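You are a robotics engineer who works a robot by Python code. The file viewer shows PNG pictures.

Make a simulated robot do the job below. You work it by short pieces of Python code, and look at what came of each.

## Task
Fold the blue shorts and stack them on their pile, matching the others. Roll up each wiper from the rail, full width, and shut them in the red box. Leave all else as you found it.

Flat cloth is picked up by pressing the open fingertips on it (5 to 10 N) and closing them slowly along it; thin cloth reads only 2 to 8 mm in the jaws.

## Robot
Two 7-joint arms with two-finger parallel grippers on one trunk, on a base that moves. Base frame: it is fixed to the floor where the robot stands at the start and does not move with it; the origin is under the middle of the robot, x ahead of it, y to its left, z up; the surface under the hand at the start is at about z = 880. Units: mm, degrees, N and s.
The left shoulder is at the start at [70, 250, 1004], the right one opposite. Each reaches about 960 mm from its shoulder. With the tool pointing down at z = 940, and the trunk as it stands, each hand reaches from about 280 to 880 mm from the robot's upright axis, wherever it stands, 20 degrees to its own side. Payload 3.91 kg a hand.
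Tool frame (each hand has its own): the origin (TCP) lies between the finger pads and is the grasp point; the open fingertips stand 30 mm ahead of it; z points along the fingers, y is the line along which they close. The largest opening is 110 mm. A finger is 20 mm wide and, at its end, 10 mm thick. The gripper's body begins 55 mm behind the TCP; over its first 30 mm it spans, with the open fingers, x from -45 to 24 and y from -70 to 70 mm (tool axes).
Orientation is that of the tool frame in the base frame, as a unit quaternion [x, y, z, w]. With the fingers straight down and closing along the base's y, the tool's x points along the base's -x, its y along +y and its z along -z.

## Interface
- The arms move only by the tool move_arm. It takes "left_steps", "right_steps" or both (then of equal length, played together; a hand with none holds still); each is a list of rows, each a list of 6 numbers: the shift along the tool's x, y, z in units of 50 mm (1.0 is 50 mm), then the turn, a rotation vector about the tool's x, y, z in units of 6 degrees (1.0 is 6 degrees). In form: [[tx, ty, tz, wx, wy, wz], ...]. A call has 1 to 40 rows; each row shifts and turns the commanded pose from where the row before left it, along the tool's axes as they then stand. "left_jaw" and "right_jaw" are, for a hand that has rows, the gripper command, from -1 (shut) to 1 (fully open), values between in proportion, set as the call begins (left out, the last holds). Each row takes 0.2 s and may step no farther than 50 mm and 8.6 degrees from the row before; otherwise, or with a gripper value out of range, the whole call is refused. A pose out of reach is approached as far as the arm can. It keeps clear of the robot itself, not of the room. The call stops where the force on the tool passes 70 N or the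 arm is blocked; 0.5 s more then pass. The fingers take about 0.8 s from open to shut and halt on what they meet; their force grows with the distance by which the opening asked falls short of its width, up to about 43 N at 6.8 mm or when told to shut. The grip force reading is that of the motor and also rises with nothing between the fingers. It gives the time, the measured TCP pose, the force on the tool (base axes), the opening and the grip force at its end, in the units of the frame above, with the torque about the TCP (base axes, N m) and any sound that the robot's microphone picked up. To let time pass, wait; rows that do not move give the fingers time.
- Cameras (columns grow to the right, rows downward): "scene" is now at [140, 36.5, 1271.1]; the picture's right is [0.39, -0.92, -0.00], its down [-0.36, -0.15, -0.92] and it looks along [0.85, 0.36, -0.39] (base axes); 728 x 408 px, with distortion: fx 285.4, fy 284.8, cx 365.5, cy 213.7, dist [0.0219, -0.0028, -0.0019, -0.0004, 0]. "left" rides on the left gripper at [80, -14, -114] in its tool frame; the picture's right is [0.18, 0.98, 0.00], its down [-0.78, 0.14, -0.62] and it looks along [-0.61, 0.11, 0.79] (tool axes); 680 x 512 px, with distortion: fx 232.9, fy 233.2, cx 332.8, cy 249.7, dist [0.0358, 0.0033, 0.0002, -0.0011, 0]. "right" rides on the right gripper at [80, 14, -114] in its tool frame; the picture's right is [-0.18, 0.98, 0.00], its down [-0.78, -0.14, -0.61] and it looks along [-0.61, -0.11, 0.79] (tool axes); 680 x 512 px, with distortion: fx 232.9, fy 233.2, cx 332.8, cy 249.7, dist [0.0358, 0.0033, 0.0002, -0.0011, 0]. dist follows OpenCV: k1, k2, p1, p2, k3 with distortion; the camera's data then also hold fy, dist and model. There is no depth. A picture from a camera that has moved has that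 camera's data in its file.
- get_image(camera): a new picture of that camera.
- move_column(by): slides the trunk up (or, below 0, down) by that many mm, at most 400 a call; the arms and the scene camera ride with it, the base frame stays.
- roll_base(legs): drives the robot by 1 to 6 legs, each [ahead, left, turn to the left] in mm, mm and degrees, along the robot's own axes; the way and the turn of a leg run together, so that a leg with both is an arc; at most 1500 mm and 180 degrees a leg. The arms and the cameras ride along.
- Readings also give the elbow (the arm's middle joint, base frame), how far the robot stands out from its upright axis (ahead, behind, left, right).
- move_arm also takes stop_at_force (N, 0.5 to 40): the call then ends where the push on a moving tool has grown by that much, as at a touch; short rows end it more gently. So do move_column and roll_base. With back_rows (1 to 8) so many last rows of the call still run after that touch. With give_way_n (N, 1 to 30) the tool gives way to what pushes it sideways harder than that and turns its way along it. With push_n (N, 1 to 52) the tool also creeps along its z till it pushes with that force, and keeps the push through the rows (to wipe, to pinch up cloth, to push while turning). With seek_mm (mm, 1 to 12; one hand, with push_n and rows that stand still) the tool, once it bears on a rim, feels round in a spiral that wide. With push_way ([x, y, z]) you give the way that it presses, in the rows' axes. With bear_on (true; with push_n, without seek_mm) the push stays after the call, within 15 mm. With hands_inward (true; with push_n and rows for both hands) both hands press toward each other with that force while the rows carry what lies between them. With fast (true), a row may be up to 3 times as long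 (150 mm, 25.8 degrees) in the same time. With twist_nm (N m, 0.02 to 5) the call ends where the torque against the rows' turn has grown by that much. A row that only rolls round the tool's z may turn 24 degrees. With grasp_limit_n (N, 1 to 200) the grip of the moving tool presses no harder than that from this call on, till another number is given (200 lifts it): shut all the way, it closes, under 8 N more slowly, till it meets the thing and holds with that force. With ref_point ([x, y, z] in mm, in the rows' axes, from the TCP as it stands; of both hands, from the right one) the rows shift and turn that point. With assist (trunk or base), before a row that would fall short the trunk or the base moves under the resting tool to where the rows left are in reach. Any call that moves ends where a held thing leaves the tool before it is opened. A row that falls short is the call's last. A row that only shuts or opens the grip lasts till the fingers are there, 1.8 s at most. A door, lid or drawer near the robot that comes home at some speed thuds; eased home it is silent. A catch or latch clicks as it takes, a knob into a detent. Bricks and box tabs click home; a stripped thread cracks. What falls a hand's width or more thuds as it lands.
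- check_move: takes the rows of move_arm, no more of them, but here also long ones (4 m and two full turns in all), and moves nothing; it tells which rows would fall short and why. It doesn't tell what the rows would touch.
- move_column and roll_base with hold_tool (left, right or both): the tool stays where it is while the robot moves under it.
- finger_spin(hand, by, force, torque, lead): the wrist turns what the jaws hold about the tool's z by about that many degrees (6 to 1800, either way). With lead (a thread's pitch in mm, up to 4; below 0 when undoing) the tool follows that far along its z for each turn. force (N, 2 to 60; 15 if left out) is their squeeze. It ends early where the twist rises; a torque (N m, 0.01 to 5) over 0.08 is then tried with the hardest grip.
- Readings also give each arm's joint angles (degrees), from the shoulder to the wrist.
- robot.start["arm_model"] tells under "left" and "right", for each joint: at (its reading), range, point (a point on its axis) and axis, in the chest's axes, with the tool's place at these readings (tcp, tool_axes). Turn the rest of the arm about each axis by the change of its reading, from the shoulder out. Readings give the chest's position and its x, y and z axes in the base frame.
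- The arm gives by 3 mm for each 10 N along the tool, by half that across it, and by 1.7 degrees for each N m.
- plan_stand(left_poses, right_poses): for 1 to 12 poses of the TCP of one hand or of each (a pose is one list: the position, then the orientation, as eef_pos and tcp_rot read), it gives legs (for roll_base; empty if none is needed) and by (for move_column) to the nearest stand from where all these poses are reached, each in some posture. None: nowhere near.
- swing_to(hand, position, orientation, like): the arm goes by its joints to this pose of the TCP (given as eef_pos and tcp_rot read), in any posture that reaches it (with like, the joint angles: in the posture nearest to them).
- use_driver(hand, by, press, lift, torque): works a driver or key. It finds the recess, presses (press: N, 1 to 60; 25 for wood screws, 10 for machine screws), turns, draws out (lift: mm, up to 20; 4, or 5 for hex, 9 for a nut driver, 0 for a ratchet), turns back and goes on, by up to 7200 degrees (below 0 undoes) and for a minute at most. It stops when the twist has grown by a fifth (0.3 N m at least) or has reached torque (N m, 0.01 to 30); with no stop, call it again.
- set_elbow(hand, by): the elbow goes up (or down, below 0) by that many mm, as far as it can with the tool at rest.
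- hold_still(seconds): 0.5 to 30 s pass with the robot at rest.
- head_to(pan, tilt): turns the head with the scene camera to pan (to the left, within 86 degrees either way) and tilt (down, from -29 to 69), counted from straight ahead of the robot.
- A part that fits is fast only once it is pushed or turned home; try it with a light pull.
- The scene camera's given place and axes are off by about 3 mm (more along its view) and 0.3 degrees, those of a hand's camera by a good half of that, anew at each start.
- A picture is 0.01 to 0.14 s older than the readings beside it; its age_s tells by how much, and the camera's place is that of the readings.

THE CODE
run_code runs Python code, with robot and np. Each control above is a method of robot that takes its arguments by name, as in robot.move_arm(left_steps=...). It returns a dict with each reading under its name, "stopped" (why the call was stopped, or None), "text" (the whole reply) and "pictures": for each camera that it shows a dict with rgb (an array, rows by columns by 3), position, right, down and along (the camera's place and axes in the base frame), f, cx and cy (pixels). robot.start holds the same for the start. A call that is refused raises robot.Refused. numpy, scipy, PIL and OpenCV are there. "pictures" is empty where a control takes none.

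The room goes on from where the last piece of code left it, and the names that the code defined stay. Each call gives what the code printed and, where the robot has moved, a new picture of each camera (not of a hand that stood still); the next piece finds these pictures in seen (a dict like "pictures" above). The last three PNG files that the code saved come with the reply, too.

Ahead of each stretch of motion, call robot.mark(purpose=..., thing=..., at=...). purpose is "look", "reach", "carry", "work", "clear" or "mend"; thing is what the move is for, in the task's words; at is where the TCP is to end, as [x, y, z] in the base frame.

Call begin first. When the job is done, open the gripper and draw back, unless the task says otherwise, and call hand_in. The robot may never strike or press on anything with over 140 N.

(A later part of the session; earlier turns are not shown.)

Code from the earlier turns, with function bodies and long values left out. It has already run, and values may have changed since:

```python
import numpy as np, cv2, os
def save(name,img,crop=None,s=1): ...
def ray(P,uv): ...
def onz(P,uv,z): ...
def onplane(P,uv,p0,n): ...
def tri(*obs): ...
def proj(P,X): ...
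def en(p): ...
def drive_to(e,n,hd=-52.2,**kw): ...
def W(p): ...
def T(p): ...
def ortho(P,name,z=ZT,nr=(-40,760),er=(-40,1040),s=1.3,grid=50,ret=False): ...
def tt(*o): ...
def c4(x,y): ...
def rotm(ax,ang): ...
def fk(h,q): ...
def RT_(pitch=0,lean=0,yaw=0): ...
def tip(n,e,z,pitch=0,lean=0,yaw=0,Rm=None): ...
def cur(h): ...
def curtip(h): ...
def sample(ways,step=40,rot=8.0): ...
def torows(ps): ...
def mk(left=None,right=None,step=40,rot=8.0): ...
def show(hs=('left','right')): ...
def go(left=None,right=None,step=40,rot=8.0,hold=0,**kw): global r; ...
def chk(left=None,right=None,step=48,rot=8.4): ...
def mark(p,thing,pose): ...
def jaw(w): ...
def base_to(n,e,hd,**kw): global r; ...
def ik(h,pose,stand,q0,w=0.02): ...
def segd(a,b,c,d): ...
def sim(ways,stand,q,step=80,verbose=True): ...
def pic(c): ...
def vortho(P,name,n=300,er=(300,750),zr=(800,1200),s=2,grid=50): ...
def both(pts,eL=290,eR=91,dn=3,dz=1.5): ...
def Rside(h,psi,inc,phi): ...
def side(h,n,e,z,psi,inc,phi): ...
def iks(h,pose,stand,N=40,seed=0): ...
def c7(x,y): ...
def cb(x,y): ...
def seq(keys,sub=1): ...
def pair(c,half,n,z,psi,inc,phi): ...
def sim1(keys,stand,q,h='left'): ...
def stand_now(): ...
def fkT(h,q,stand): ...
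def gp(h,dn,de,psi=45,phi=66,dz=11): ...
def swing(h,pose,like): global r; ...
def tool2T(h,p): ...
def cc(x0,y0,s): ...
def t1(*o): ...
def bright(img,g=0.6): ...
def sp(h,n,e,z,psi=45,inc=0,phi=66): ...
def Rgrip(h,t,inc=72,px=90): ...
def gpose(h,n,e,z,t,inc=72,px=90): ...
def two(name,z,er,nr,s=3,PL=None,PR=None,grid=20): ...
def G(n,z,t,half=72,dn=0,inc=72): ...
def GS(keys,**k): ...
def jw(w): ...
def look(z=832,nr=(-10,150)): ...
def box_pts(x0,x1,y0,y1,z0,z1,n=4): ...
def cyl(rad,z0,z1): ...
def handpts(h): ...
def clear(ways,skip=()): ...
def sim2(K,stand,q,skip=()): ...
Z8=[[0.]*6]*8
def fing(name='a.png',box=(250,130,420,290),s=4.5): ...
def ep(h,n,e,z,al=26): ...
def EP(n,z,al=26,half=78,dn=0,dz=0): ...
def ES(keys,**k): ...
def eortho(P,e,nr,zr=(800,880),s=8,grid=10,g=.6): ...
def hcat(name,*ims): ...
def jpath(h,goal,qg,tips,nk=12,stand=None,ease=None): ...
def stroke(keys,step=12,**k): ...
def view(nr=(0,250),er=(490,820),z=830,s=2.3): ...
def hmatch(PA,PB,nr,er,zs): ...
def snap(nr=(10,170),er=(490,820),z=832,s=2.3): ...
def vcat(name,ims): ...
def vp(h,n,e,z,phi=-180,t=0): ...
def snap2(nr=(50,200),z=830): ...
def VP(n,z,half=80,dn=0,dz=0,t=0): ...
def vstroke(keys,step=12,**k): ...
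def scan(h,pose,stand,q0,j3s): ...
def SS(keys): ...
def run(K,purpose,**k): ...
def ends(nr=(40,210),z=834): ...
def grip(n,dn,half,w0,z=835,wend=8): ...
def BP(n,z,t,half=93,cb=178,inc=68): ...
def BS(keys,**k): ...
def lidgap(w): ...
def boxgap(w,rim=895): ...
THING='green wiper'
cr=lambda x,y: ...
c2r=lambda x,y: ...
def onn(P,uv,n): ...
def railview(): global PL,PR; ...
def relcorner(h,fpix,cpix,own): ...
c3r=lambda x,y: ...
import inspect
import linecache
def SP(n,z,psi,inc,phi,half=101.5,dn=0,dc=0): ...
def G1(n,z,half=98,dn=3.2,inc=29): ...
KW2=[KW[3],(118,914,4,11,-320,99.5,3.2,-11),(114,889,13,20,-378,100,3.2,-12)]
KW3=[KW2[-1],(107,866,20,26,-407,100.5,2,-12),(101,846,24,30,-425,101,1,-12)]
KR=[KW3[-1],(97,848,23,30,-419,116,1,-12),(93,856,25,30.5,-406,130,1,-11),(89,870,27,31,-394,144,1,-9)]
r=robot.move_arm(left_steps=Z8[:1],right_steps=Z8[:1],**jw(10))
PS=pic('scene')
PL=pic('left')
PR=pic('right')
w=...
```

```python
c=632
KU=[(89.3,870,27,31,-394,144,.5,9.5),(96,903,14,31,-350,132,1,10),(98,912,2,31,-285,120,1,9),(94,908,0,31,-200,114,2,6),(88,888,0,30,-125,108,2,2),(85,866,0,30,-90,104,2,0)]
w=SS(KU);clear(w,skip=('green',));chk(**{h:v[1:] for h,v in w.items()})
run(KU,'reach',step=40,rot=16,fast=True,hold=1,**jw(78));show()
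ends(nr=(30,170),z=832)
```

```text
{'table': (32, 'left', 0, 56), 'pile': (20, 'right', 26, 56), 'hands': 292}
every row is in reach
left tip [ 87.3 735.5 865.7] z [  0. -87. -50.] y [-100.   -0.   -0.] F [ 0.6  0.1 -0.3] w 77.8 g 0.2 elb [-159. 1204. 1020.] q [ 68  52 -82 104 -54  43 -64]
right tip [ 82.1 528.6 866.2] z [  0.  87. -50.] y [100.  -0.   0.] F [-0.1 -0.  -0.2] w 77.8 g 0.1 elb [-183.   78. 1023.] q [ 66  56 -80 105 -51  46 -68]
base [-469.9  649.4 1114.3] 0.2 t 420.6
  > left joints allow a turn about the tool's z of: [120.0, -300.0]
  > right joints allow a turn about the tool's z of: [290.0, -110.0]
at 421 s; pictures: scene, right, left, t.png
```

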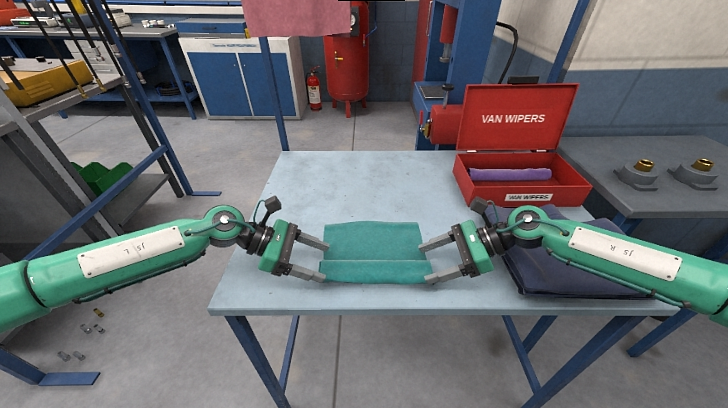

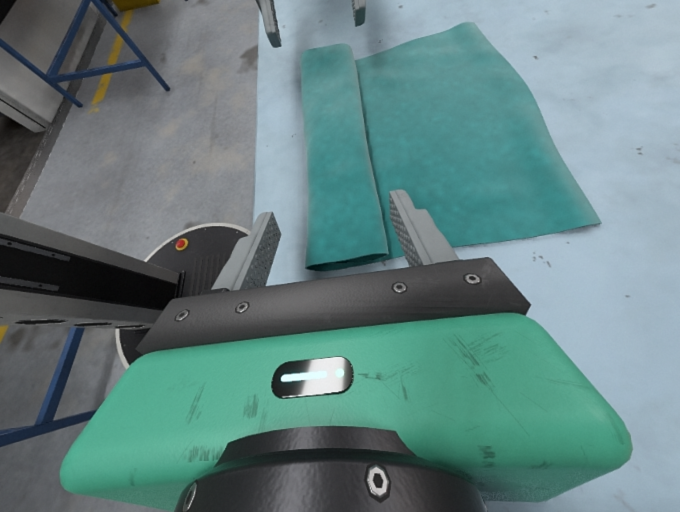

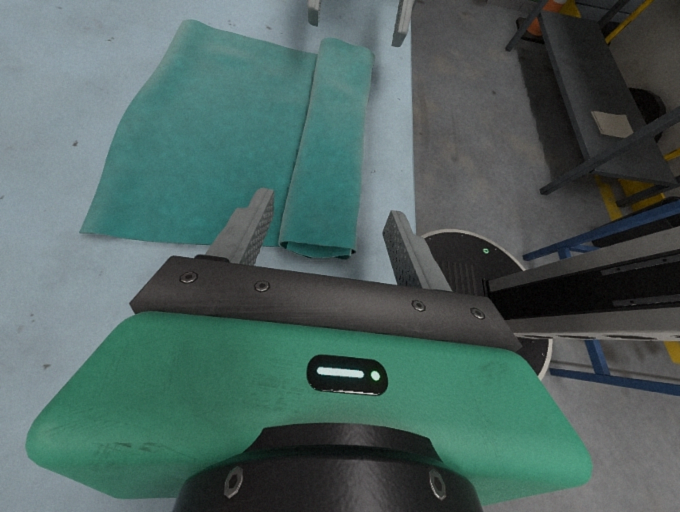

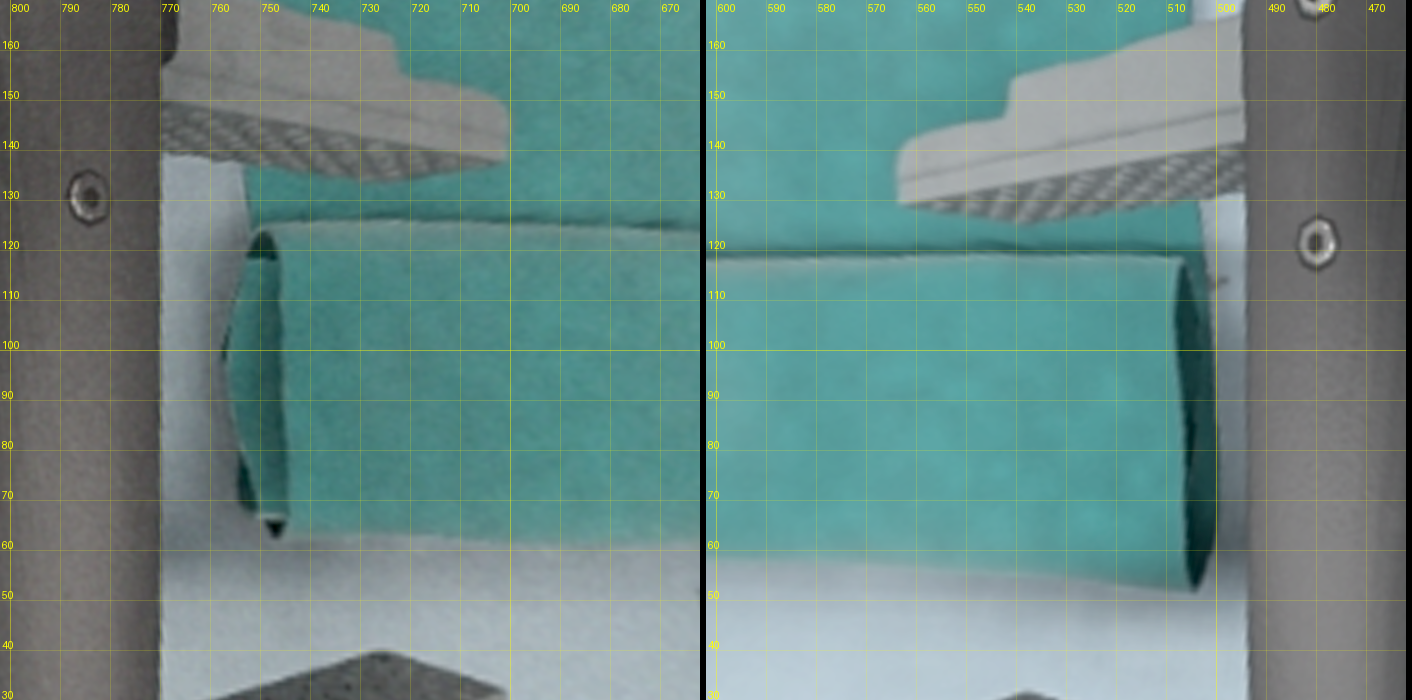

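```python
c=626.5
G=lambda n,z:G1(n,z,half=98,dn=3.7,inc=30)
mark('reach',THING,G(90,834)['left'][0])
go(**G(89.8,834),step=10);print(r['left_ft_force'],r['right_ft_force'])
mark('work',THING,G(64,837)['left'][0])
go(**G(84,834),step=8,**jw(56))
go(**G(75,834.5),step=9,**jw(38))
go(**G(68,835.5),step=8,**jw(22))
PS=pic('scene');save('b.png',bright(PS['rgb']),(260,180,480,340),5);fing(box=(220,20,440,290),s=3.4)
show()
```

```text
[0.2, -0.3, 0.0] [0.0, 0.3, -0.2]
left tip [ 71.1 724.1 835.8] z [  0. -86. -51.] y [-100.   -0.    1.] F [ 0.7 -0.1 -0.1] w 20.8 g 0.1 elb [-160. 1201. 1008.] q [ 66  51 -84 106 -57  40 -63]
right tip [ 63.7 527.6 836. ] z [ -0.  86. -50.] y [100.   0.   0.] F [ 0.  -0.1 -0.1] w 20.0 g 0.6 elb [-193.   75. 1011.] q [ 63  57 -81 106 -53  44 -70]
base [-469.9  649.4 1114.3] 0.2 t 425.5
  > left joints allow a turn about the tool's z of: [110.0, -300.0]
  > right joints allow a turn about the tool's z of: [300.0, -110.0]
at 426 s; pictures: scene, right, left, b.png, a.png
```

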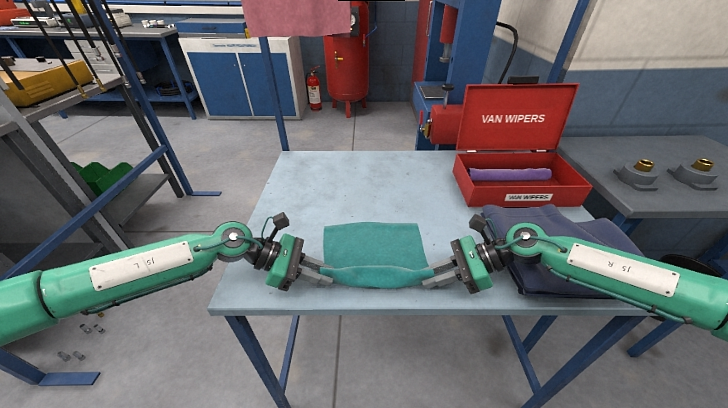

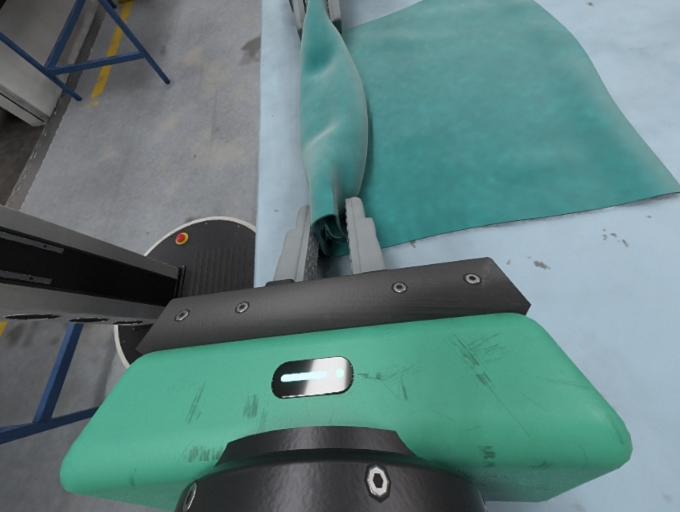

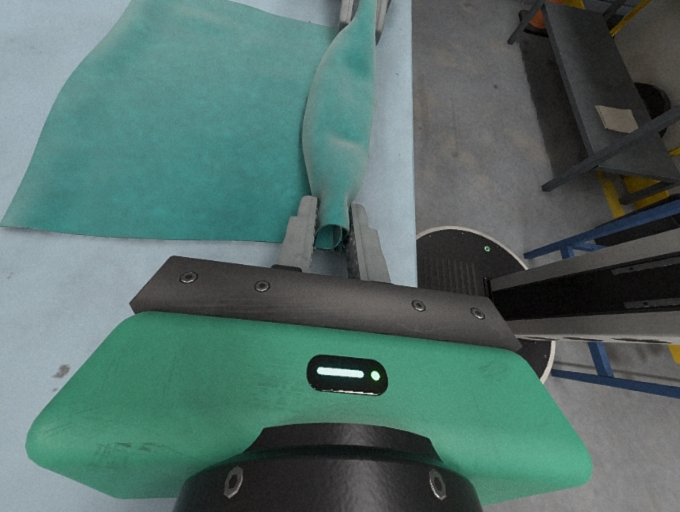

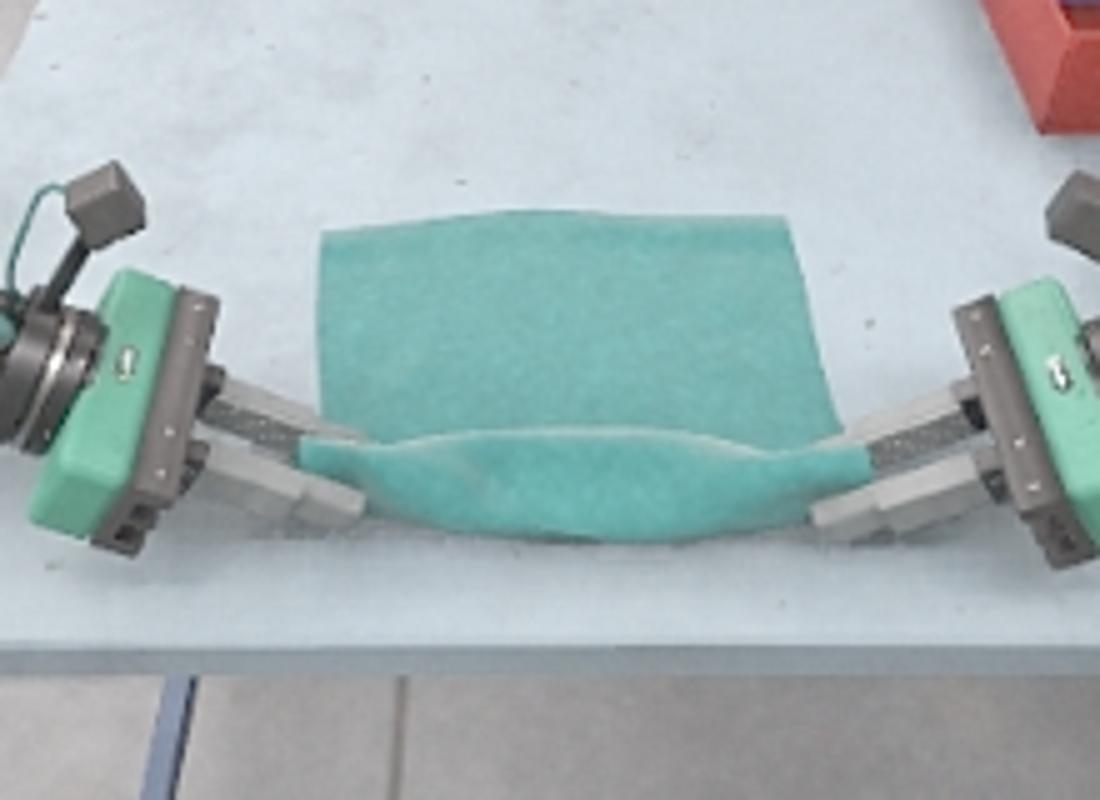

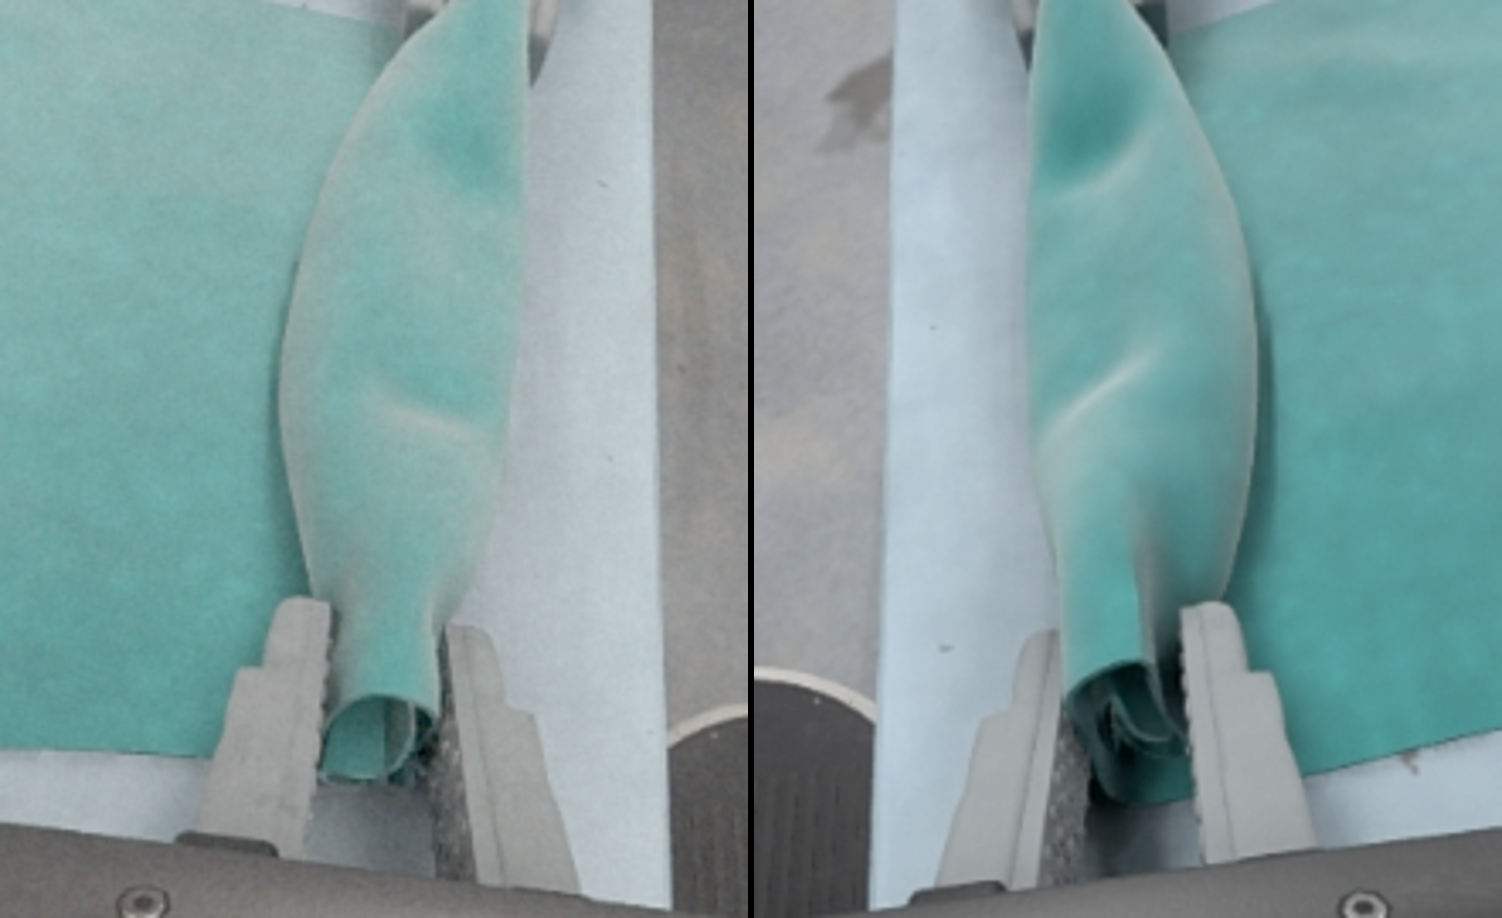

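```python
go(**G(64,837.5),step=4,hold=2,left_jaw=-1,right_jaw=-1)
KW=[(64,837.5,0,30,-90,98,3.7,0),(80,868,0,24,-125,98.5,2.5,2),(110,899,0,15,-195,98.5,1,4),(130,914,0,11,-258,98,0,6),(132,908,5,14,-320,98.5,0,6),(122,886,16,22,-380,99,0,6)]
w=SS(KW);clear(w,skip=('green',));chk(**{h:v[1:] for h,v in w.items()})
run(KW,'work',step=20,rot=8.3);show()
PS=pic('scene');save('b.png',bright(PS['rgb']),(260,180,480,340),5);fing(box=(220,20,440,290),s=3.4)
```

```text
{'table': (10, 'left', 28, 53), 'pile': (8, 'right', 25, 53), 'hands': 295}
every row is in reach
left tip [122.4 731.1 885.4] z [ 26. -89. -37.] y [-42.  24. -87.] F [ 1.  -0.3  1.4] w 5.1 g 43.0 elb [-117. 1175. 1180.] q [ 105   45 -134  108   39   19  154]
right tip [123.1 533.4 886.6] z [ 25.  89. -37.] y [43. 24. 87.] F [-0.3  0.9 -0.6] w 4.6 g 42.4 elb [-136.  108. 1183.] q [ 107   49 -137  107   31   23  160]
base [-469.9  649.4 1116. ] 0.2 t 434.5
  > left joints allow a turn about the tool's z of: [360.0, -30.0]
  > right joints allow a turn about the tool's z of: [20.0, -360.0]
at 434 s; pictures: scene, right, left, b.png, a.png
```

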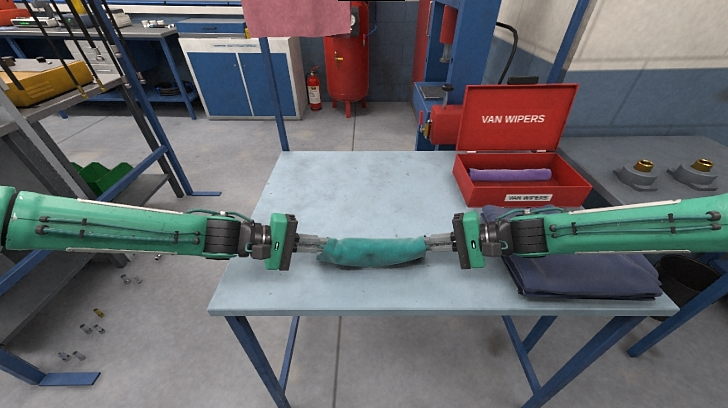

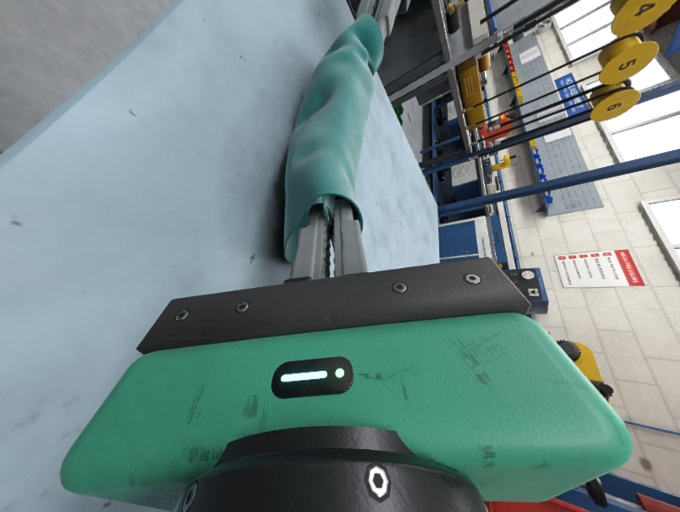

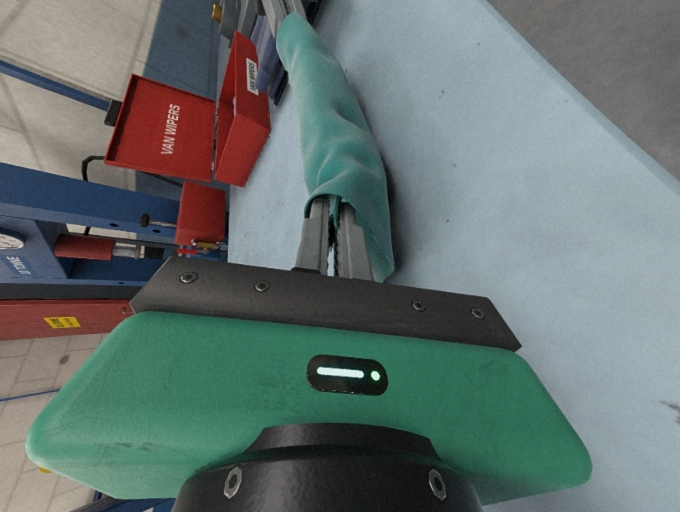

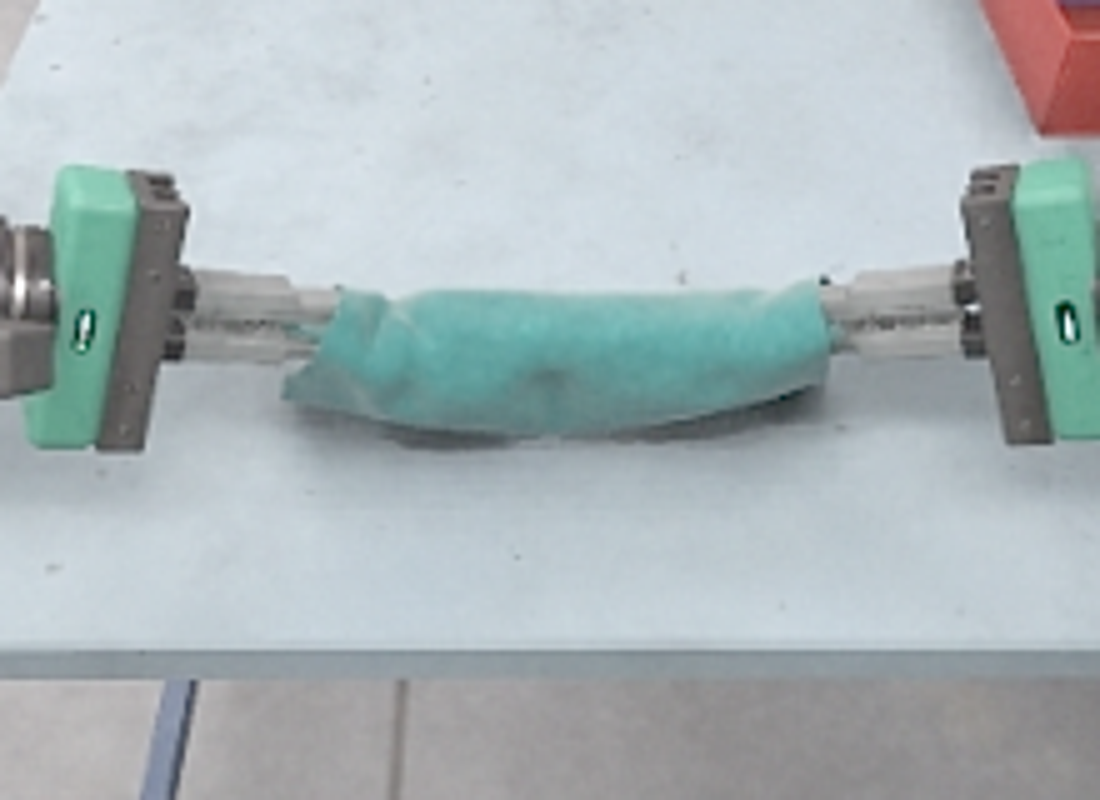

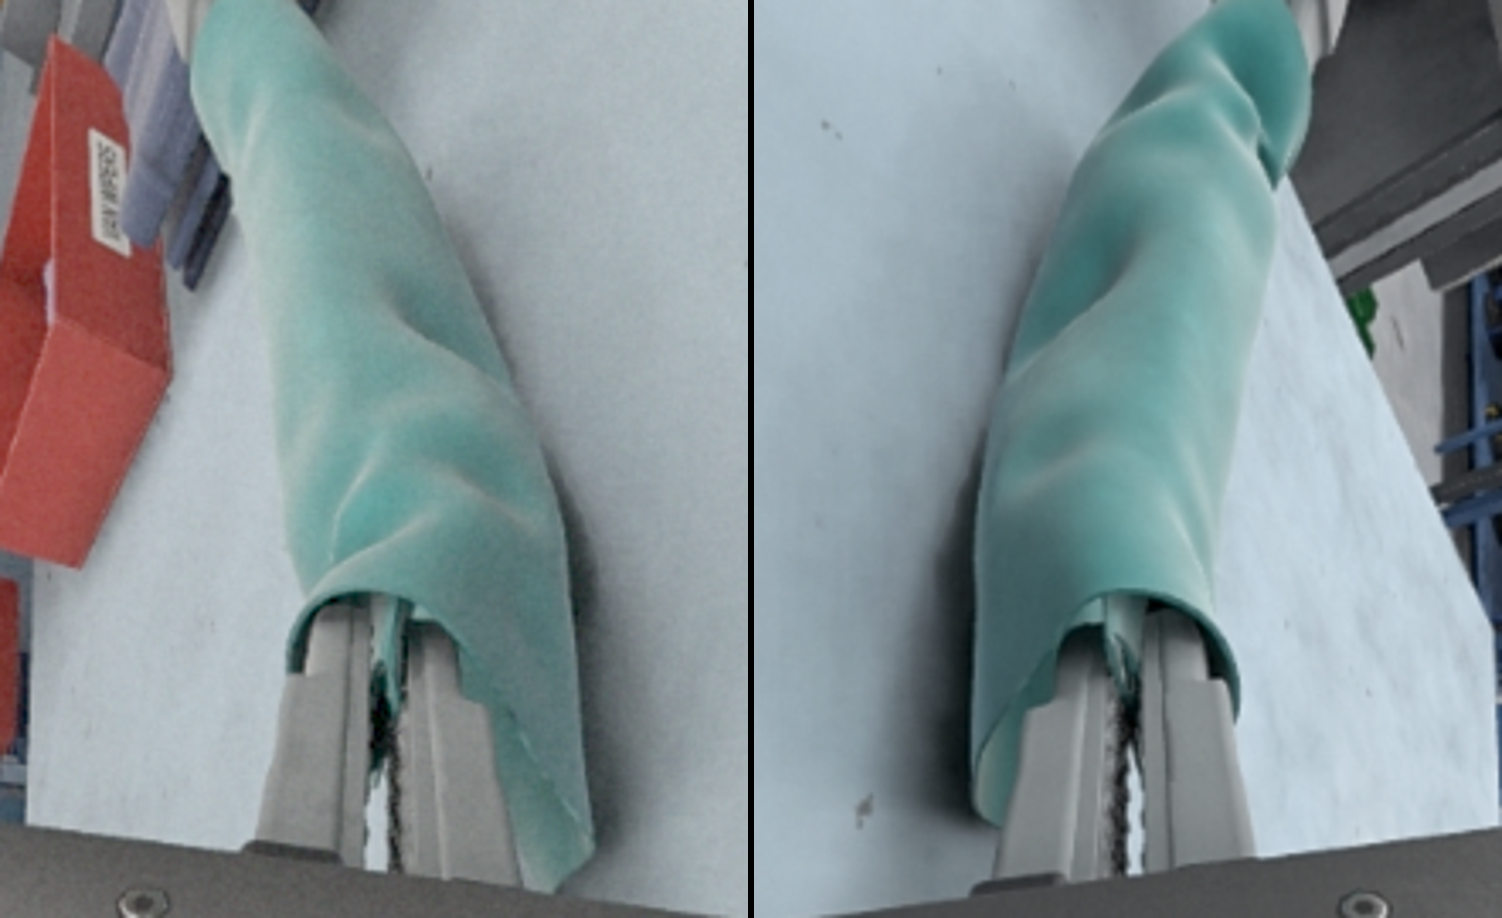

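```python
KW2=[KW[-1],(110,868,23,27,-407,99,0,6),(98,852,27,30,-430,99,0,6)]
w=SS(KW2);clear(w,skip=('green',));chk(**{h:v[1:] for h,v in w.items()})
run(KW2,'work',step=14,rot=8);show()
PS=pic('scene');save('b.png',bright(PS['rgb']),(260,180,480,340),5);fing(box=(220,20,440,290),s=3.4)
```

```text
{'table': (26, 'left', 10, 11), 'pile': (31, 'right', 1, 11), 'hands': 272}
every row is in reach
left tip [ 98.6 731.5 852.3] z [ 39. -77. -50.] y [-92. -27. -29.] F [ 1.  -0.3  1.8] w 5.1 g 43.3 elb [-159. 1216. 1069.] q [  80   55 -103  117   69  -14  166]
right tip [ 98.1 533.7 852. ] z [ 39.  77. -50.] y [ 91. -28.  30.] F [-0.7  1.9 -0.7] w 4.6 g 43.4 elb [-156.   87. 1146.] q [ 100   54 -128  117   68    0  174]
base [-469.9  649.4 1113.8] 0.2 t 436.5
  > left joints allow a turn about the tool's z of: [360.0, -10.0]
  > right joints allow a turn about the tool's z of: [90.0, -360.0]
at 436 s; pictures: scene, right, left, b.png, a.png
```

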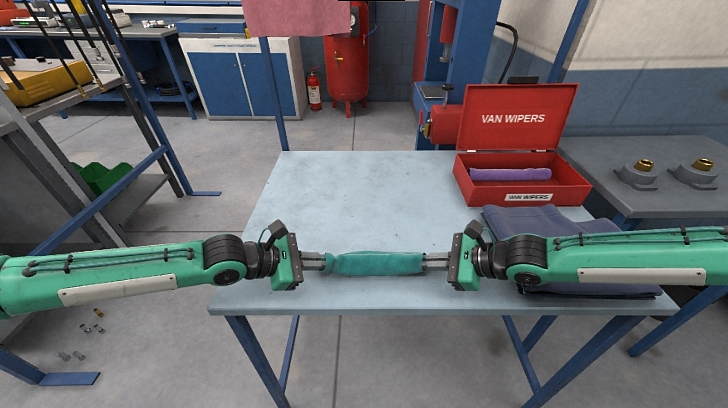

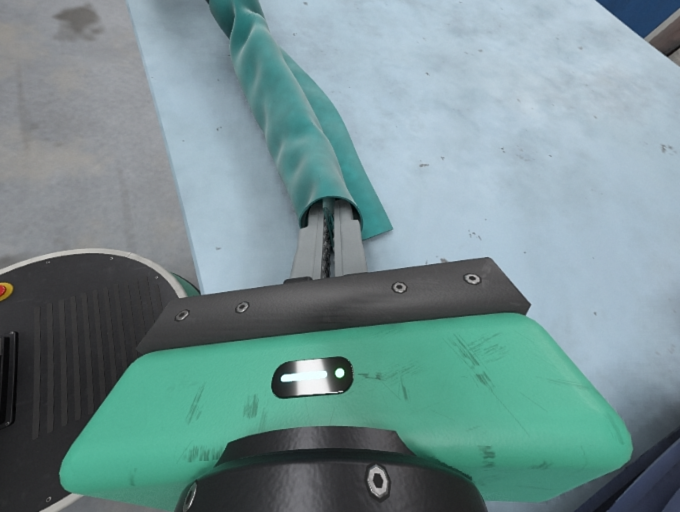

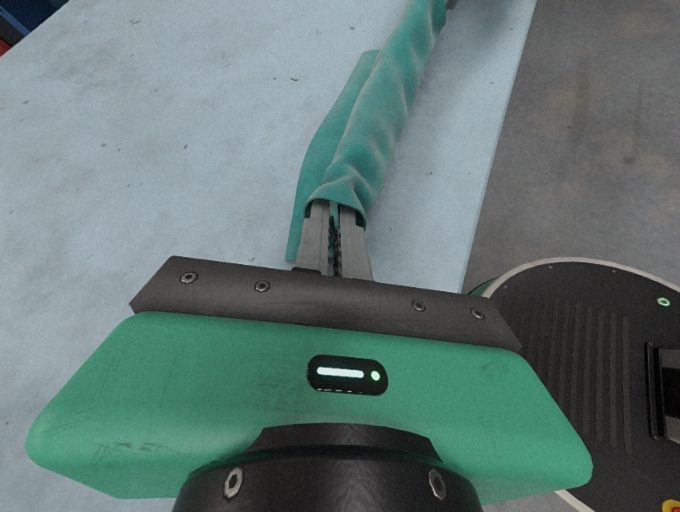

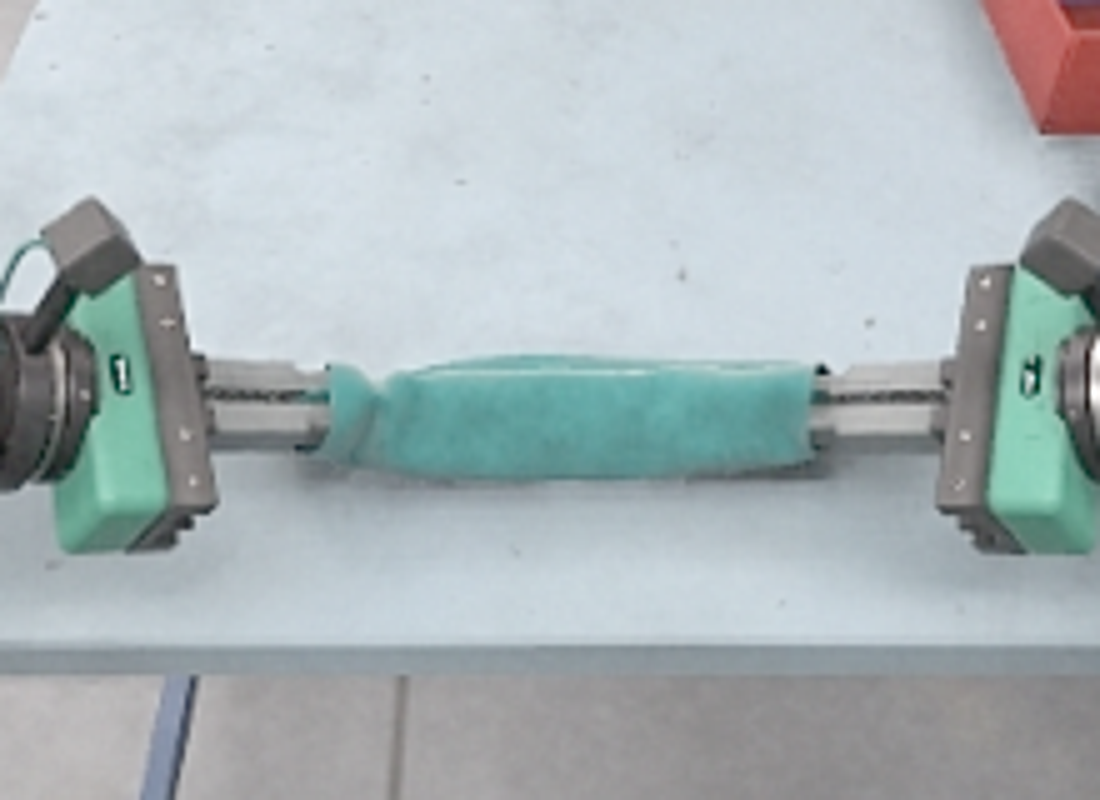

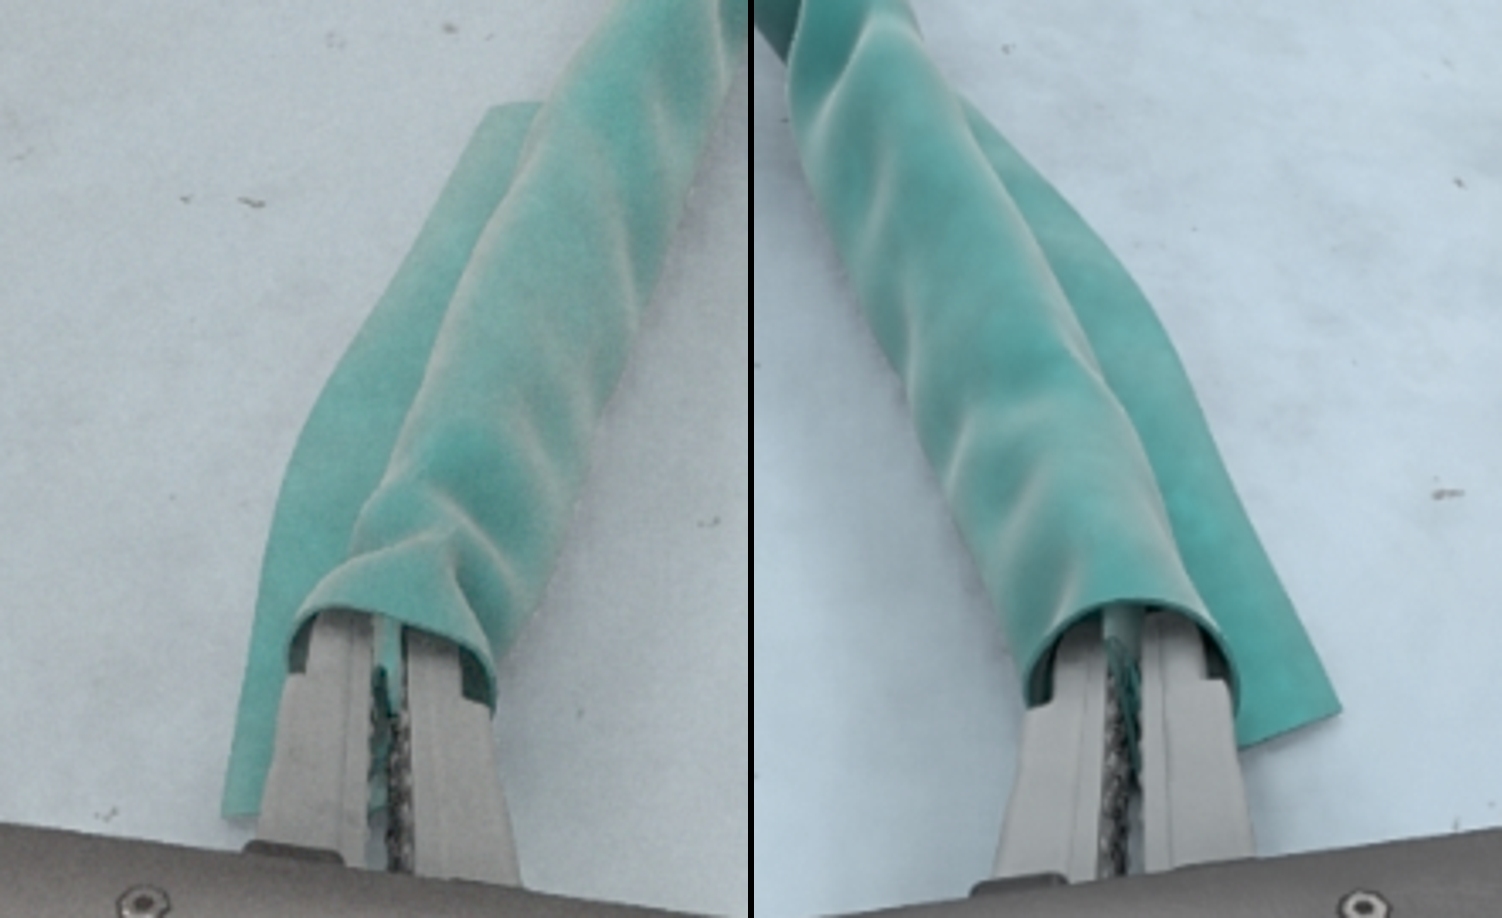

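```python
PL=pic('left');PR=pic('right')
hcat('t.png',ortho(PL,None,z=822,er=(620,790),nr=(50,190),s=4.5,grid=10,ret=True),ortho(PR,None,z=822,er=(470,640),nr=(50,190),s=4.5,grid=10,ret=True))
for psi,inc in[(27,30),(25,30),(23,30),(27,27),(25,33),(29,30)]:
    K=[KW2[-1],(100,850,psi,inc,-455,99,0,6),(102,849,psi,inc,-485,99,0,6)]
    w=SS(K);print(psi,inc);chk(**{h:v[1:] for h,v in w.items()})
clear(w,skip=('green',))
```

```text
27 30
every row is in reach
25 30
every row is in reach
23 30
every row is in reach
27 27
every row is in reach
25 33
every row is in reach
29 30
every row is in reach
{'table': (20, 'right', 10, 11), 'pile': (31, 'right', 10, 11), 'hands': 228}
at 436 s; pictures: scene, t.png
```

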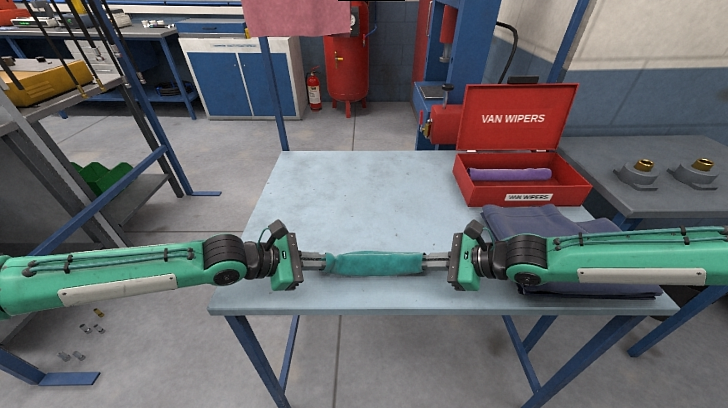

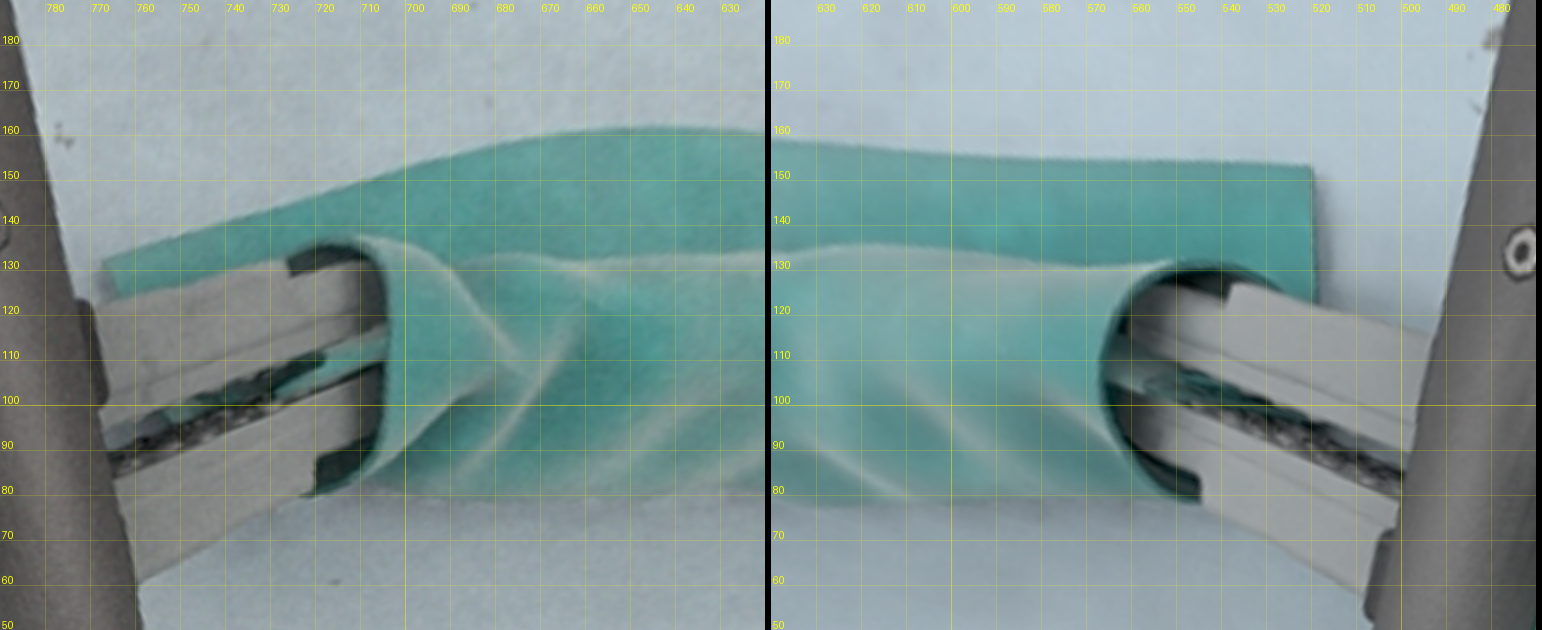

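```python
KW3=[KW2[-1],(104,850,26,30,-458,99,0,6),(113,848,25,30,-490,99,-1,6)]
KR=[KW3[-1],(111,850,25,30,-488,114,-1,6),(108,857,26,32,-482,129,-1,6),(105,872,26,35,-474,144,0,6)]
w=SS(KW3+KR[1:]);clear(w,skip=('green',));chk(**{h:v[1:] for h,v in w.items()})
q={h:np.array(r[h+'_joint angles'],float) for h in('left','right')};q=sim(w,stand_now(),q,step=20)
run(KW3,'work',step=14,rot=8);show()
PS=pic('scene');save('b.png',bright(PS['rgb']),(260,180,480,340),5);fing(box=(220,20,440,290),s=3.4)
```

```text
{'table': (16, 'left', 10, 15), 'pile': (13, 'right', 12, 15), 'hands': 237}
every row is in reach
err 1.5 clear 202 ('left', array([  20,    3,    3,  115,   53, -101,  163]), array([-246.,  926.,  747.])) ('right', array([ 100,   60, -122,  115,  117,  -15,  167]), array([-189.,   62., 1143.]))
left tip [111.2 730.1 847.2] z [ 37. -79. -50.] y [-56. -61.  56.] F [ 0.7 -2.8  1.7] w 5.1 g 42.9 elb [-269.  871.  737.] q [ 17  -4   4 114  49 -96 172]
right tip [113.4 534.1 847.8] z [ 37.  78. -50.] y [ 55. -62. -56.] F [-0.7  4.6 -0.9] w 4.6 g 43.6 elb [-152.   88. 1128.] q [  96   54 -122  113  133   -6  166]
base [-470.   649.4 1113.6] 0.2 t 438.9
  > left joints allow a turn about the tool's z of: [360.0, 0.0]
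  > right joints allow a turn about the tool's z of: [30.0, -360.0]
at 439 s; pictures: scene, right, left, b.png, a.png
```

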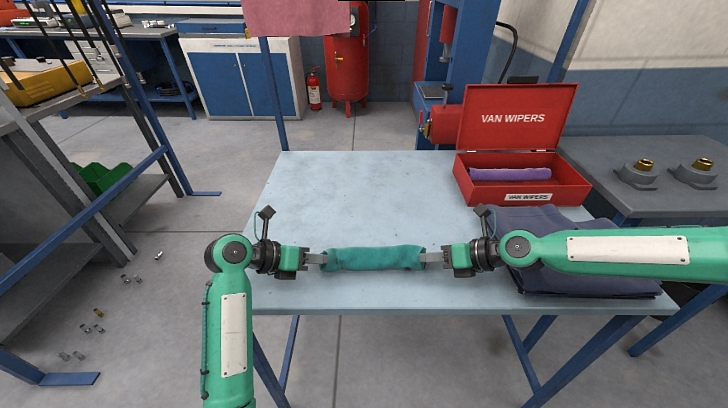

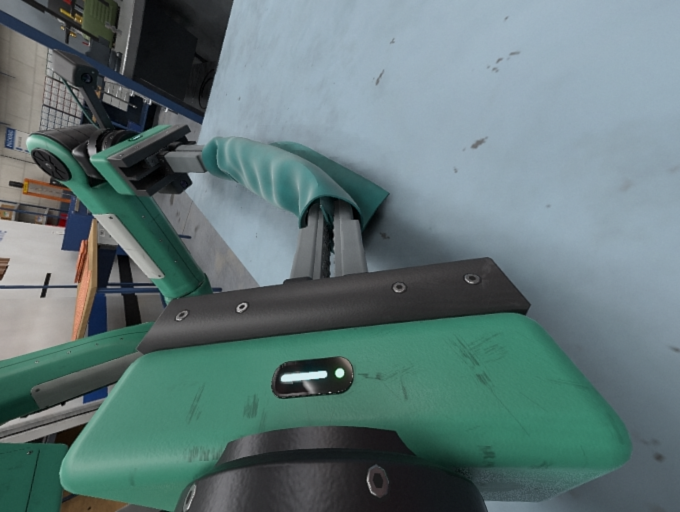

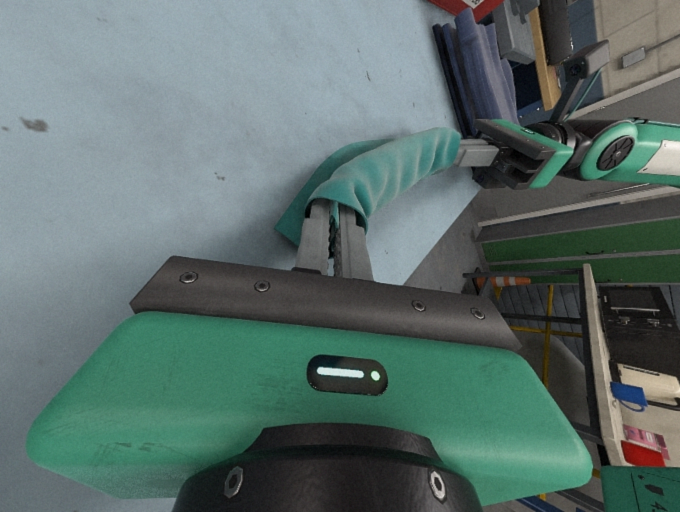

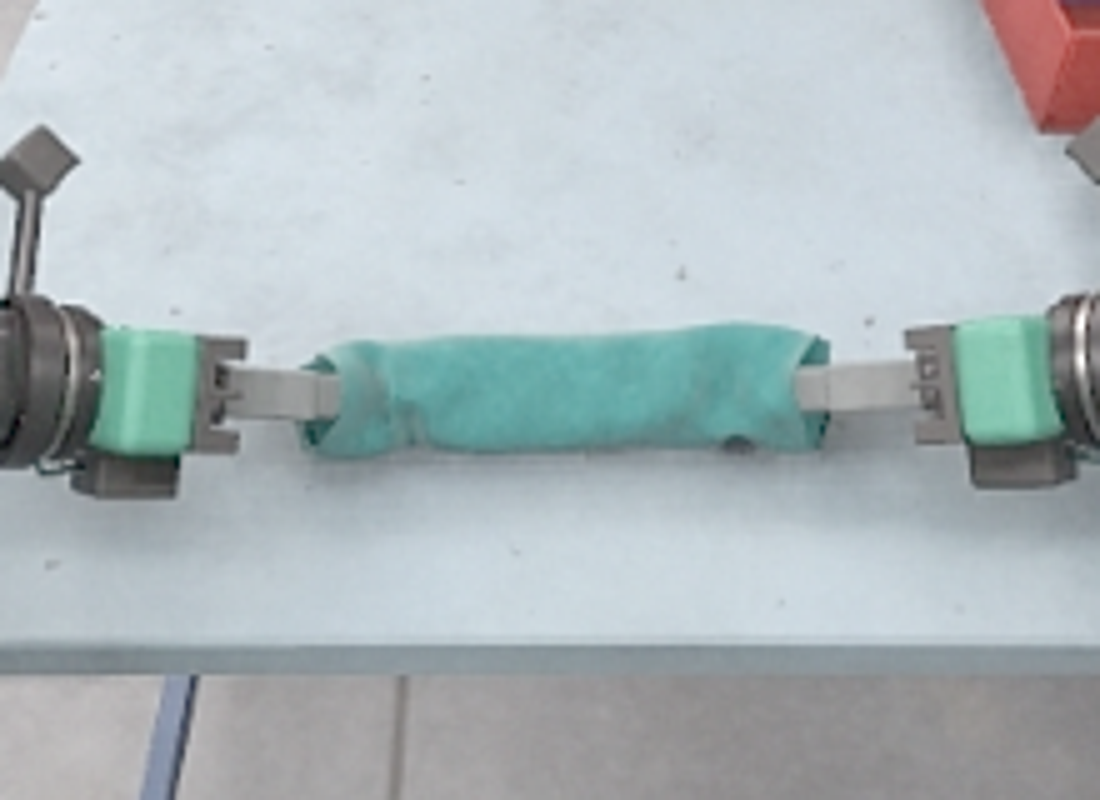

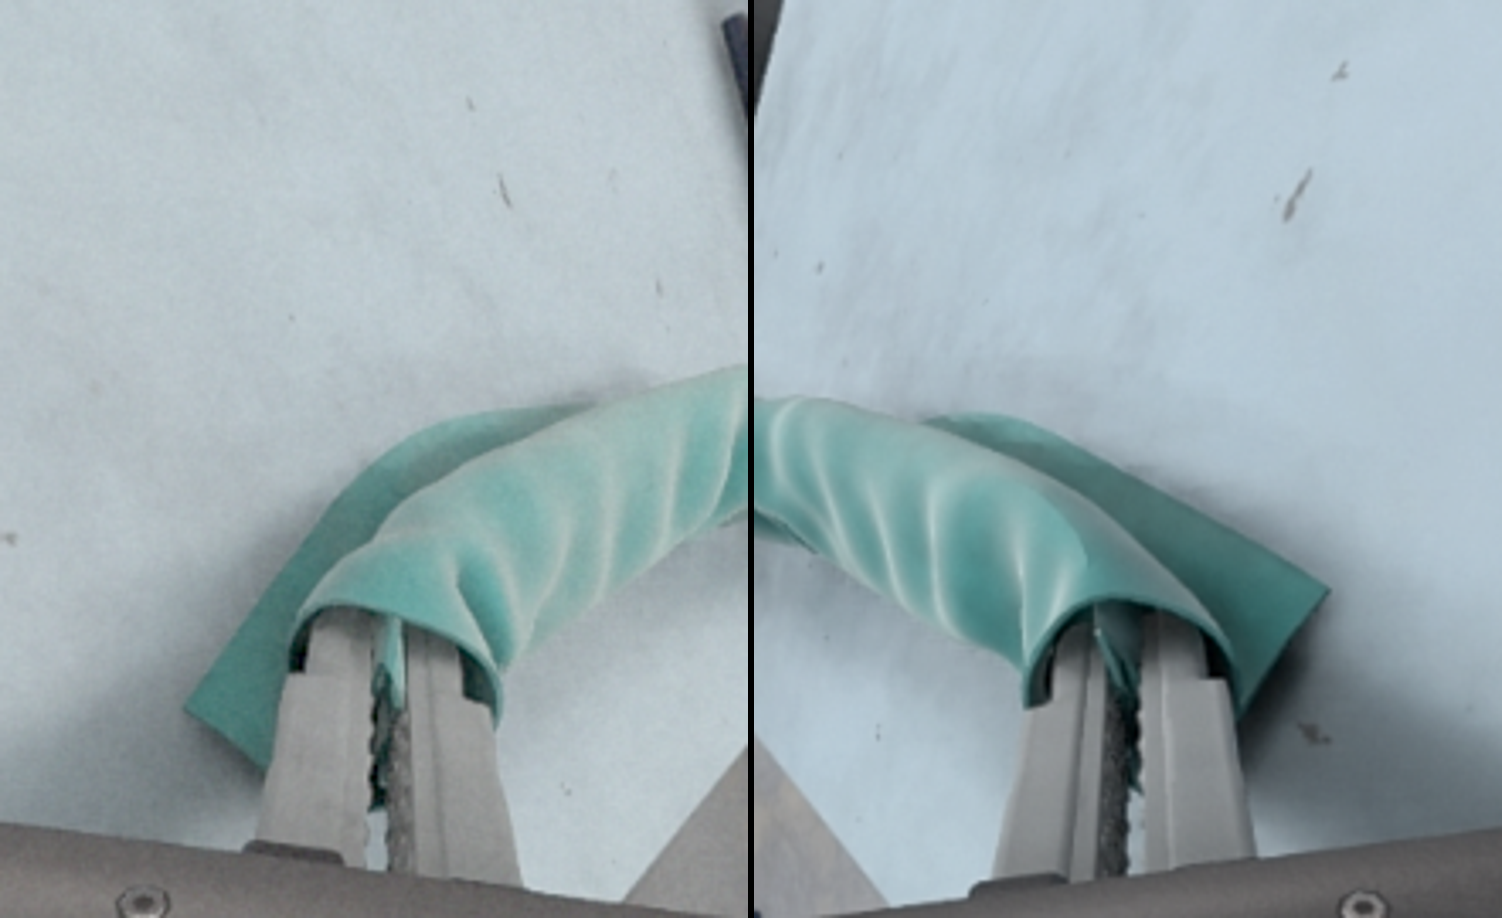

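```python
PL=pic('left');PR=pic('right')
hcat('t.png',ortho(PL,None,z=822,er=(620,790),nr=(50,190),s=4.5,grid=10,ret=True),ortho(PR,None,z=822,er=(470,640),nr=(50,190),s=4.5,grid=10,ret=True))
S=stand_now()
for h in('left','right'):
    g=SP(105,872,0,68,-90,92,0,6)[h]
    for q0 in([60,45,-70,90,-75,60,-20],[60,45,-70,90,105,-60,160],[80,45,-95,90,105,-60,160],[40,35,-45,90,90,-80,160]):
        qq,er,pts=ik(h,g,S,np.array(q0,float));print(h,qq.round(),round(er,1),pts[3].round())
```

```text
left [ 76.  37. -77. 102. -90.  77. -28.] 0.0 [ -81. 1125. 1039.]
left [ 76.  37. -77. 102.  90. -77. 152.] 0.0 [ -81. 1125. 1039.]
left [ 89.  38. -94. 102.  99. -66. 151.] 0.0 [ -75. 1129. 1107.]
left [ 59.  30. -54. 102.  78. -94. 150.] 0.0 [ -95. 1089.  942.]
right [ 75.  42. -76. 103. -89.  77. -31.] 0.0 [ -97.  150. 1039.]
right [ 75.  42. -76. 103.  91. -77. 149.] 0.0 [ -97.  150. 1039.]
right [ 88.  42. -94. 103.  99. -67. 148.] 0.0 [ -91.  145. 1105.]
right [ 57.  35. -52. 103.  79. -94. 148.] 0.0 [-108.  186.  943.]
at 439 s; pictures: t.png
```

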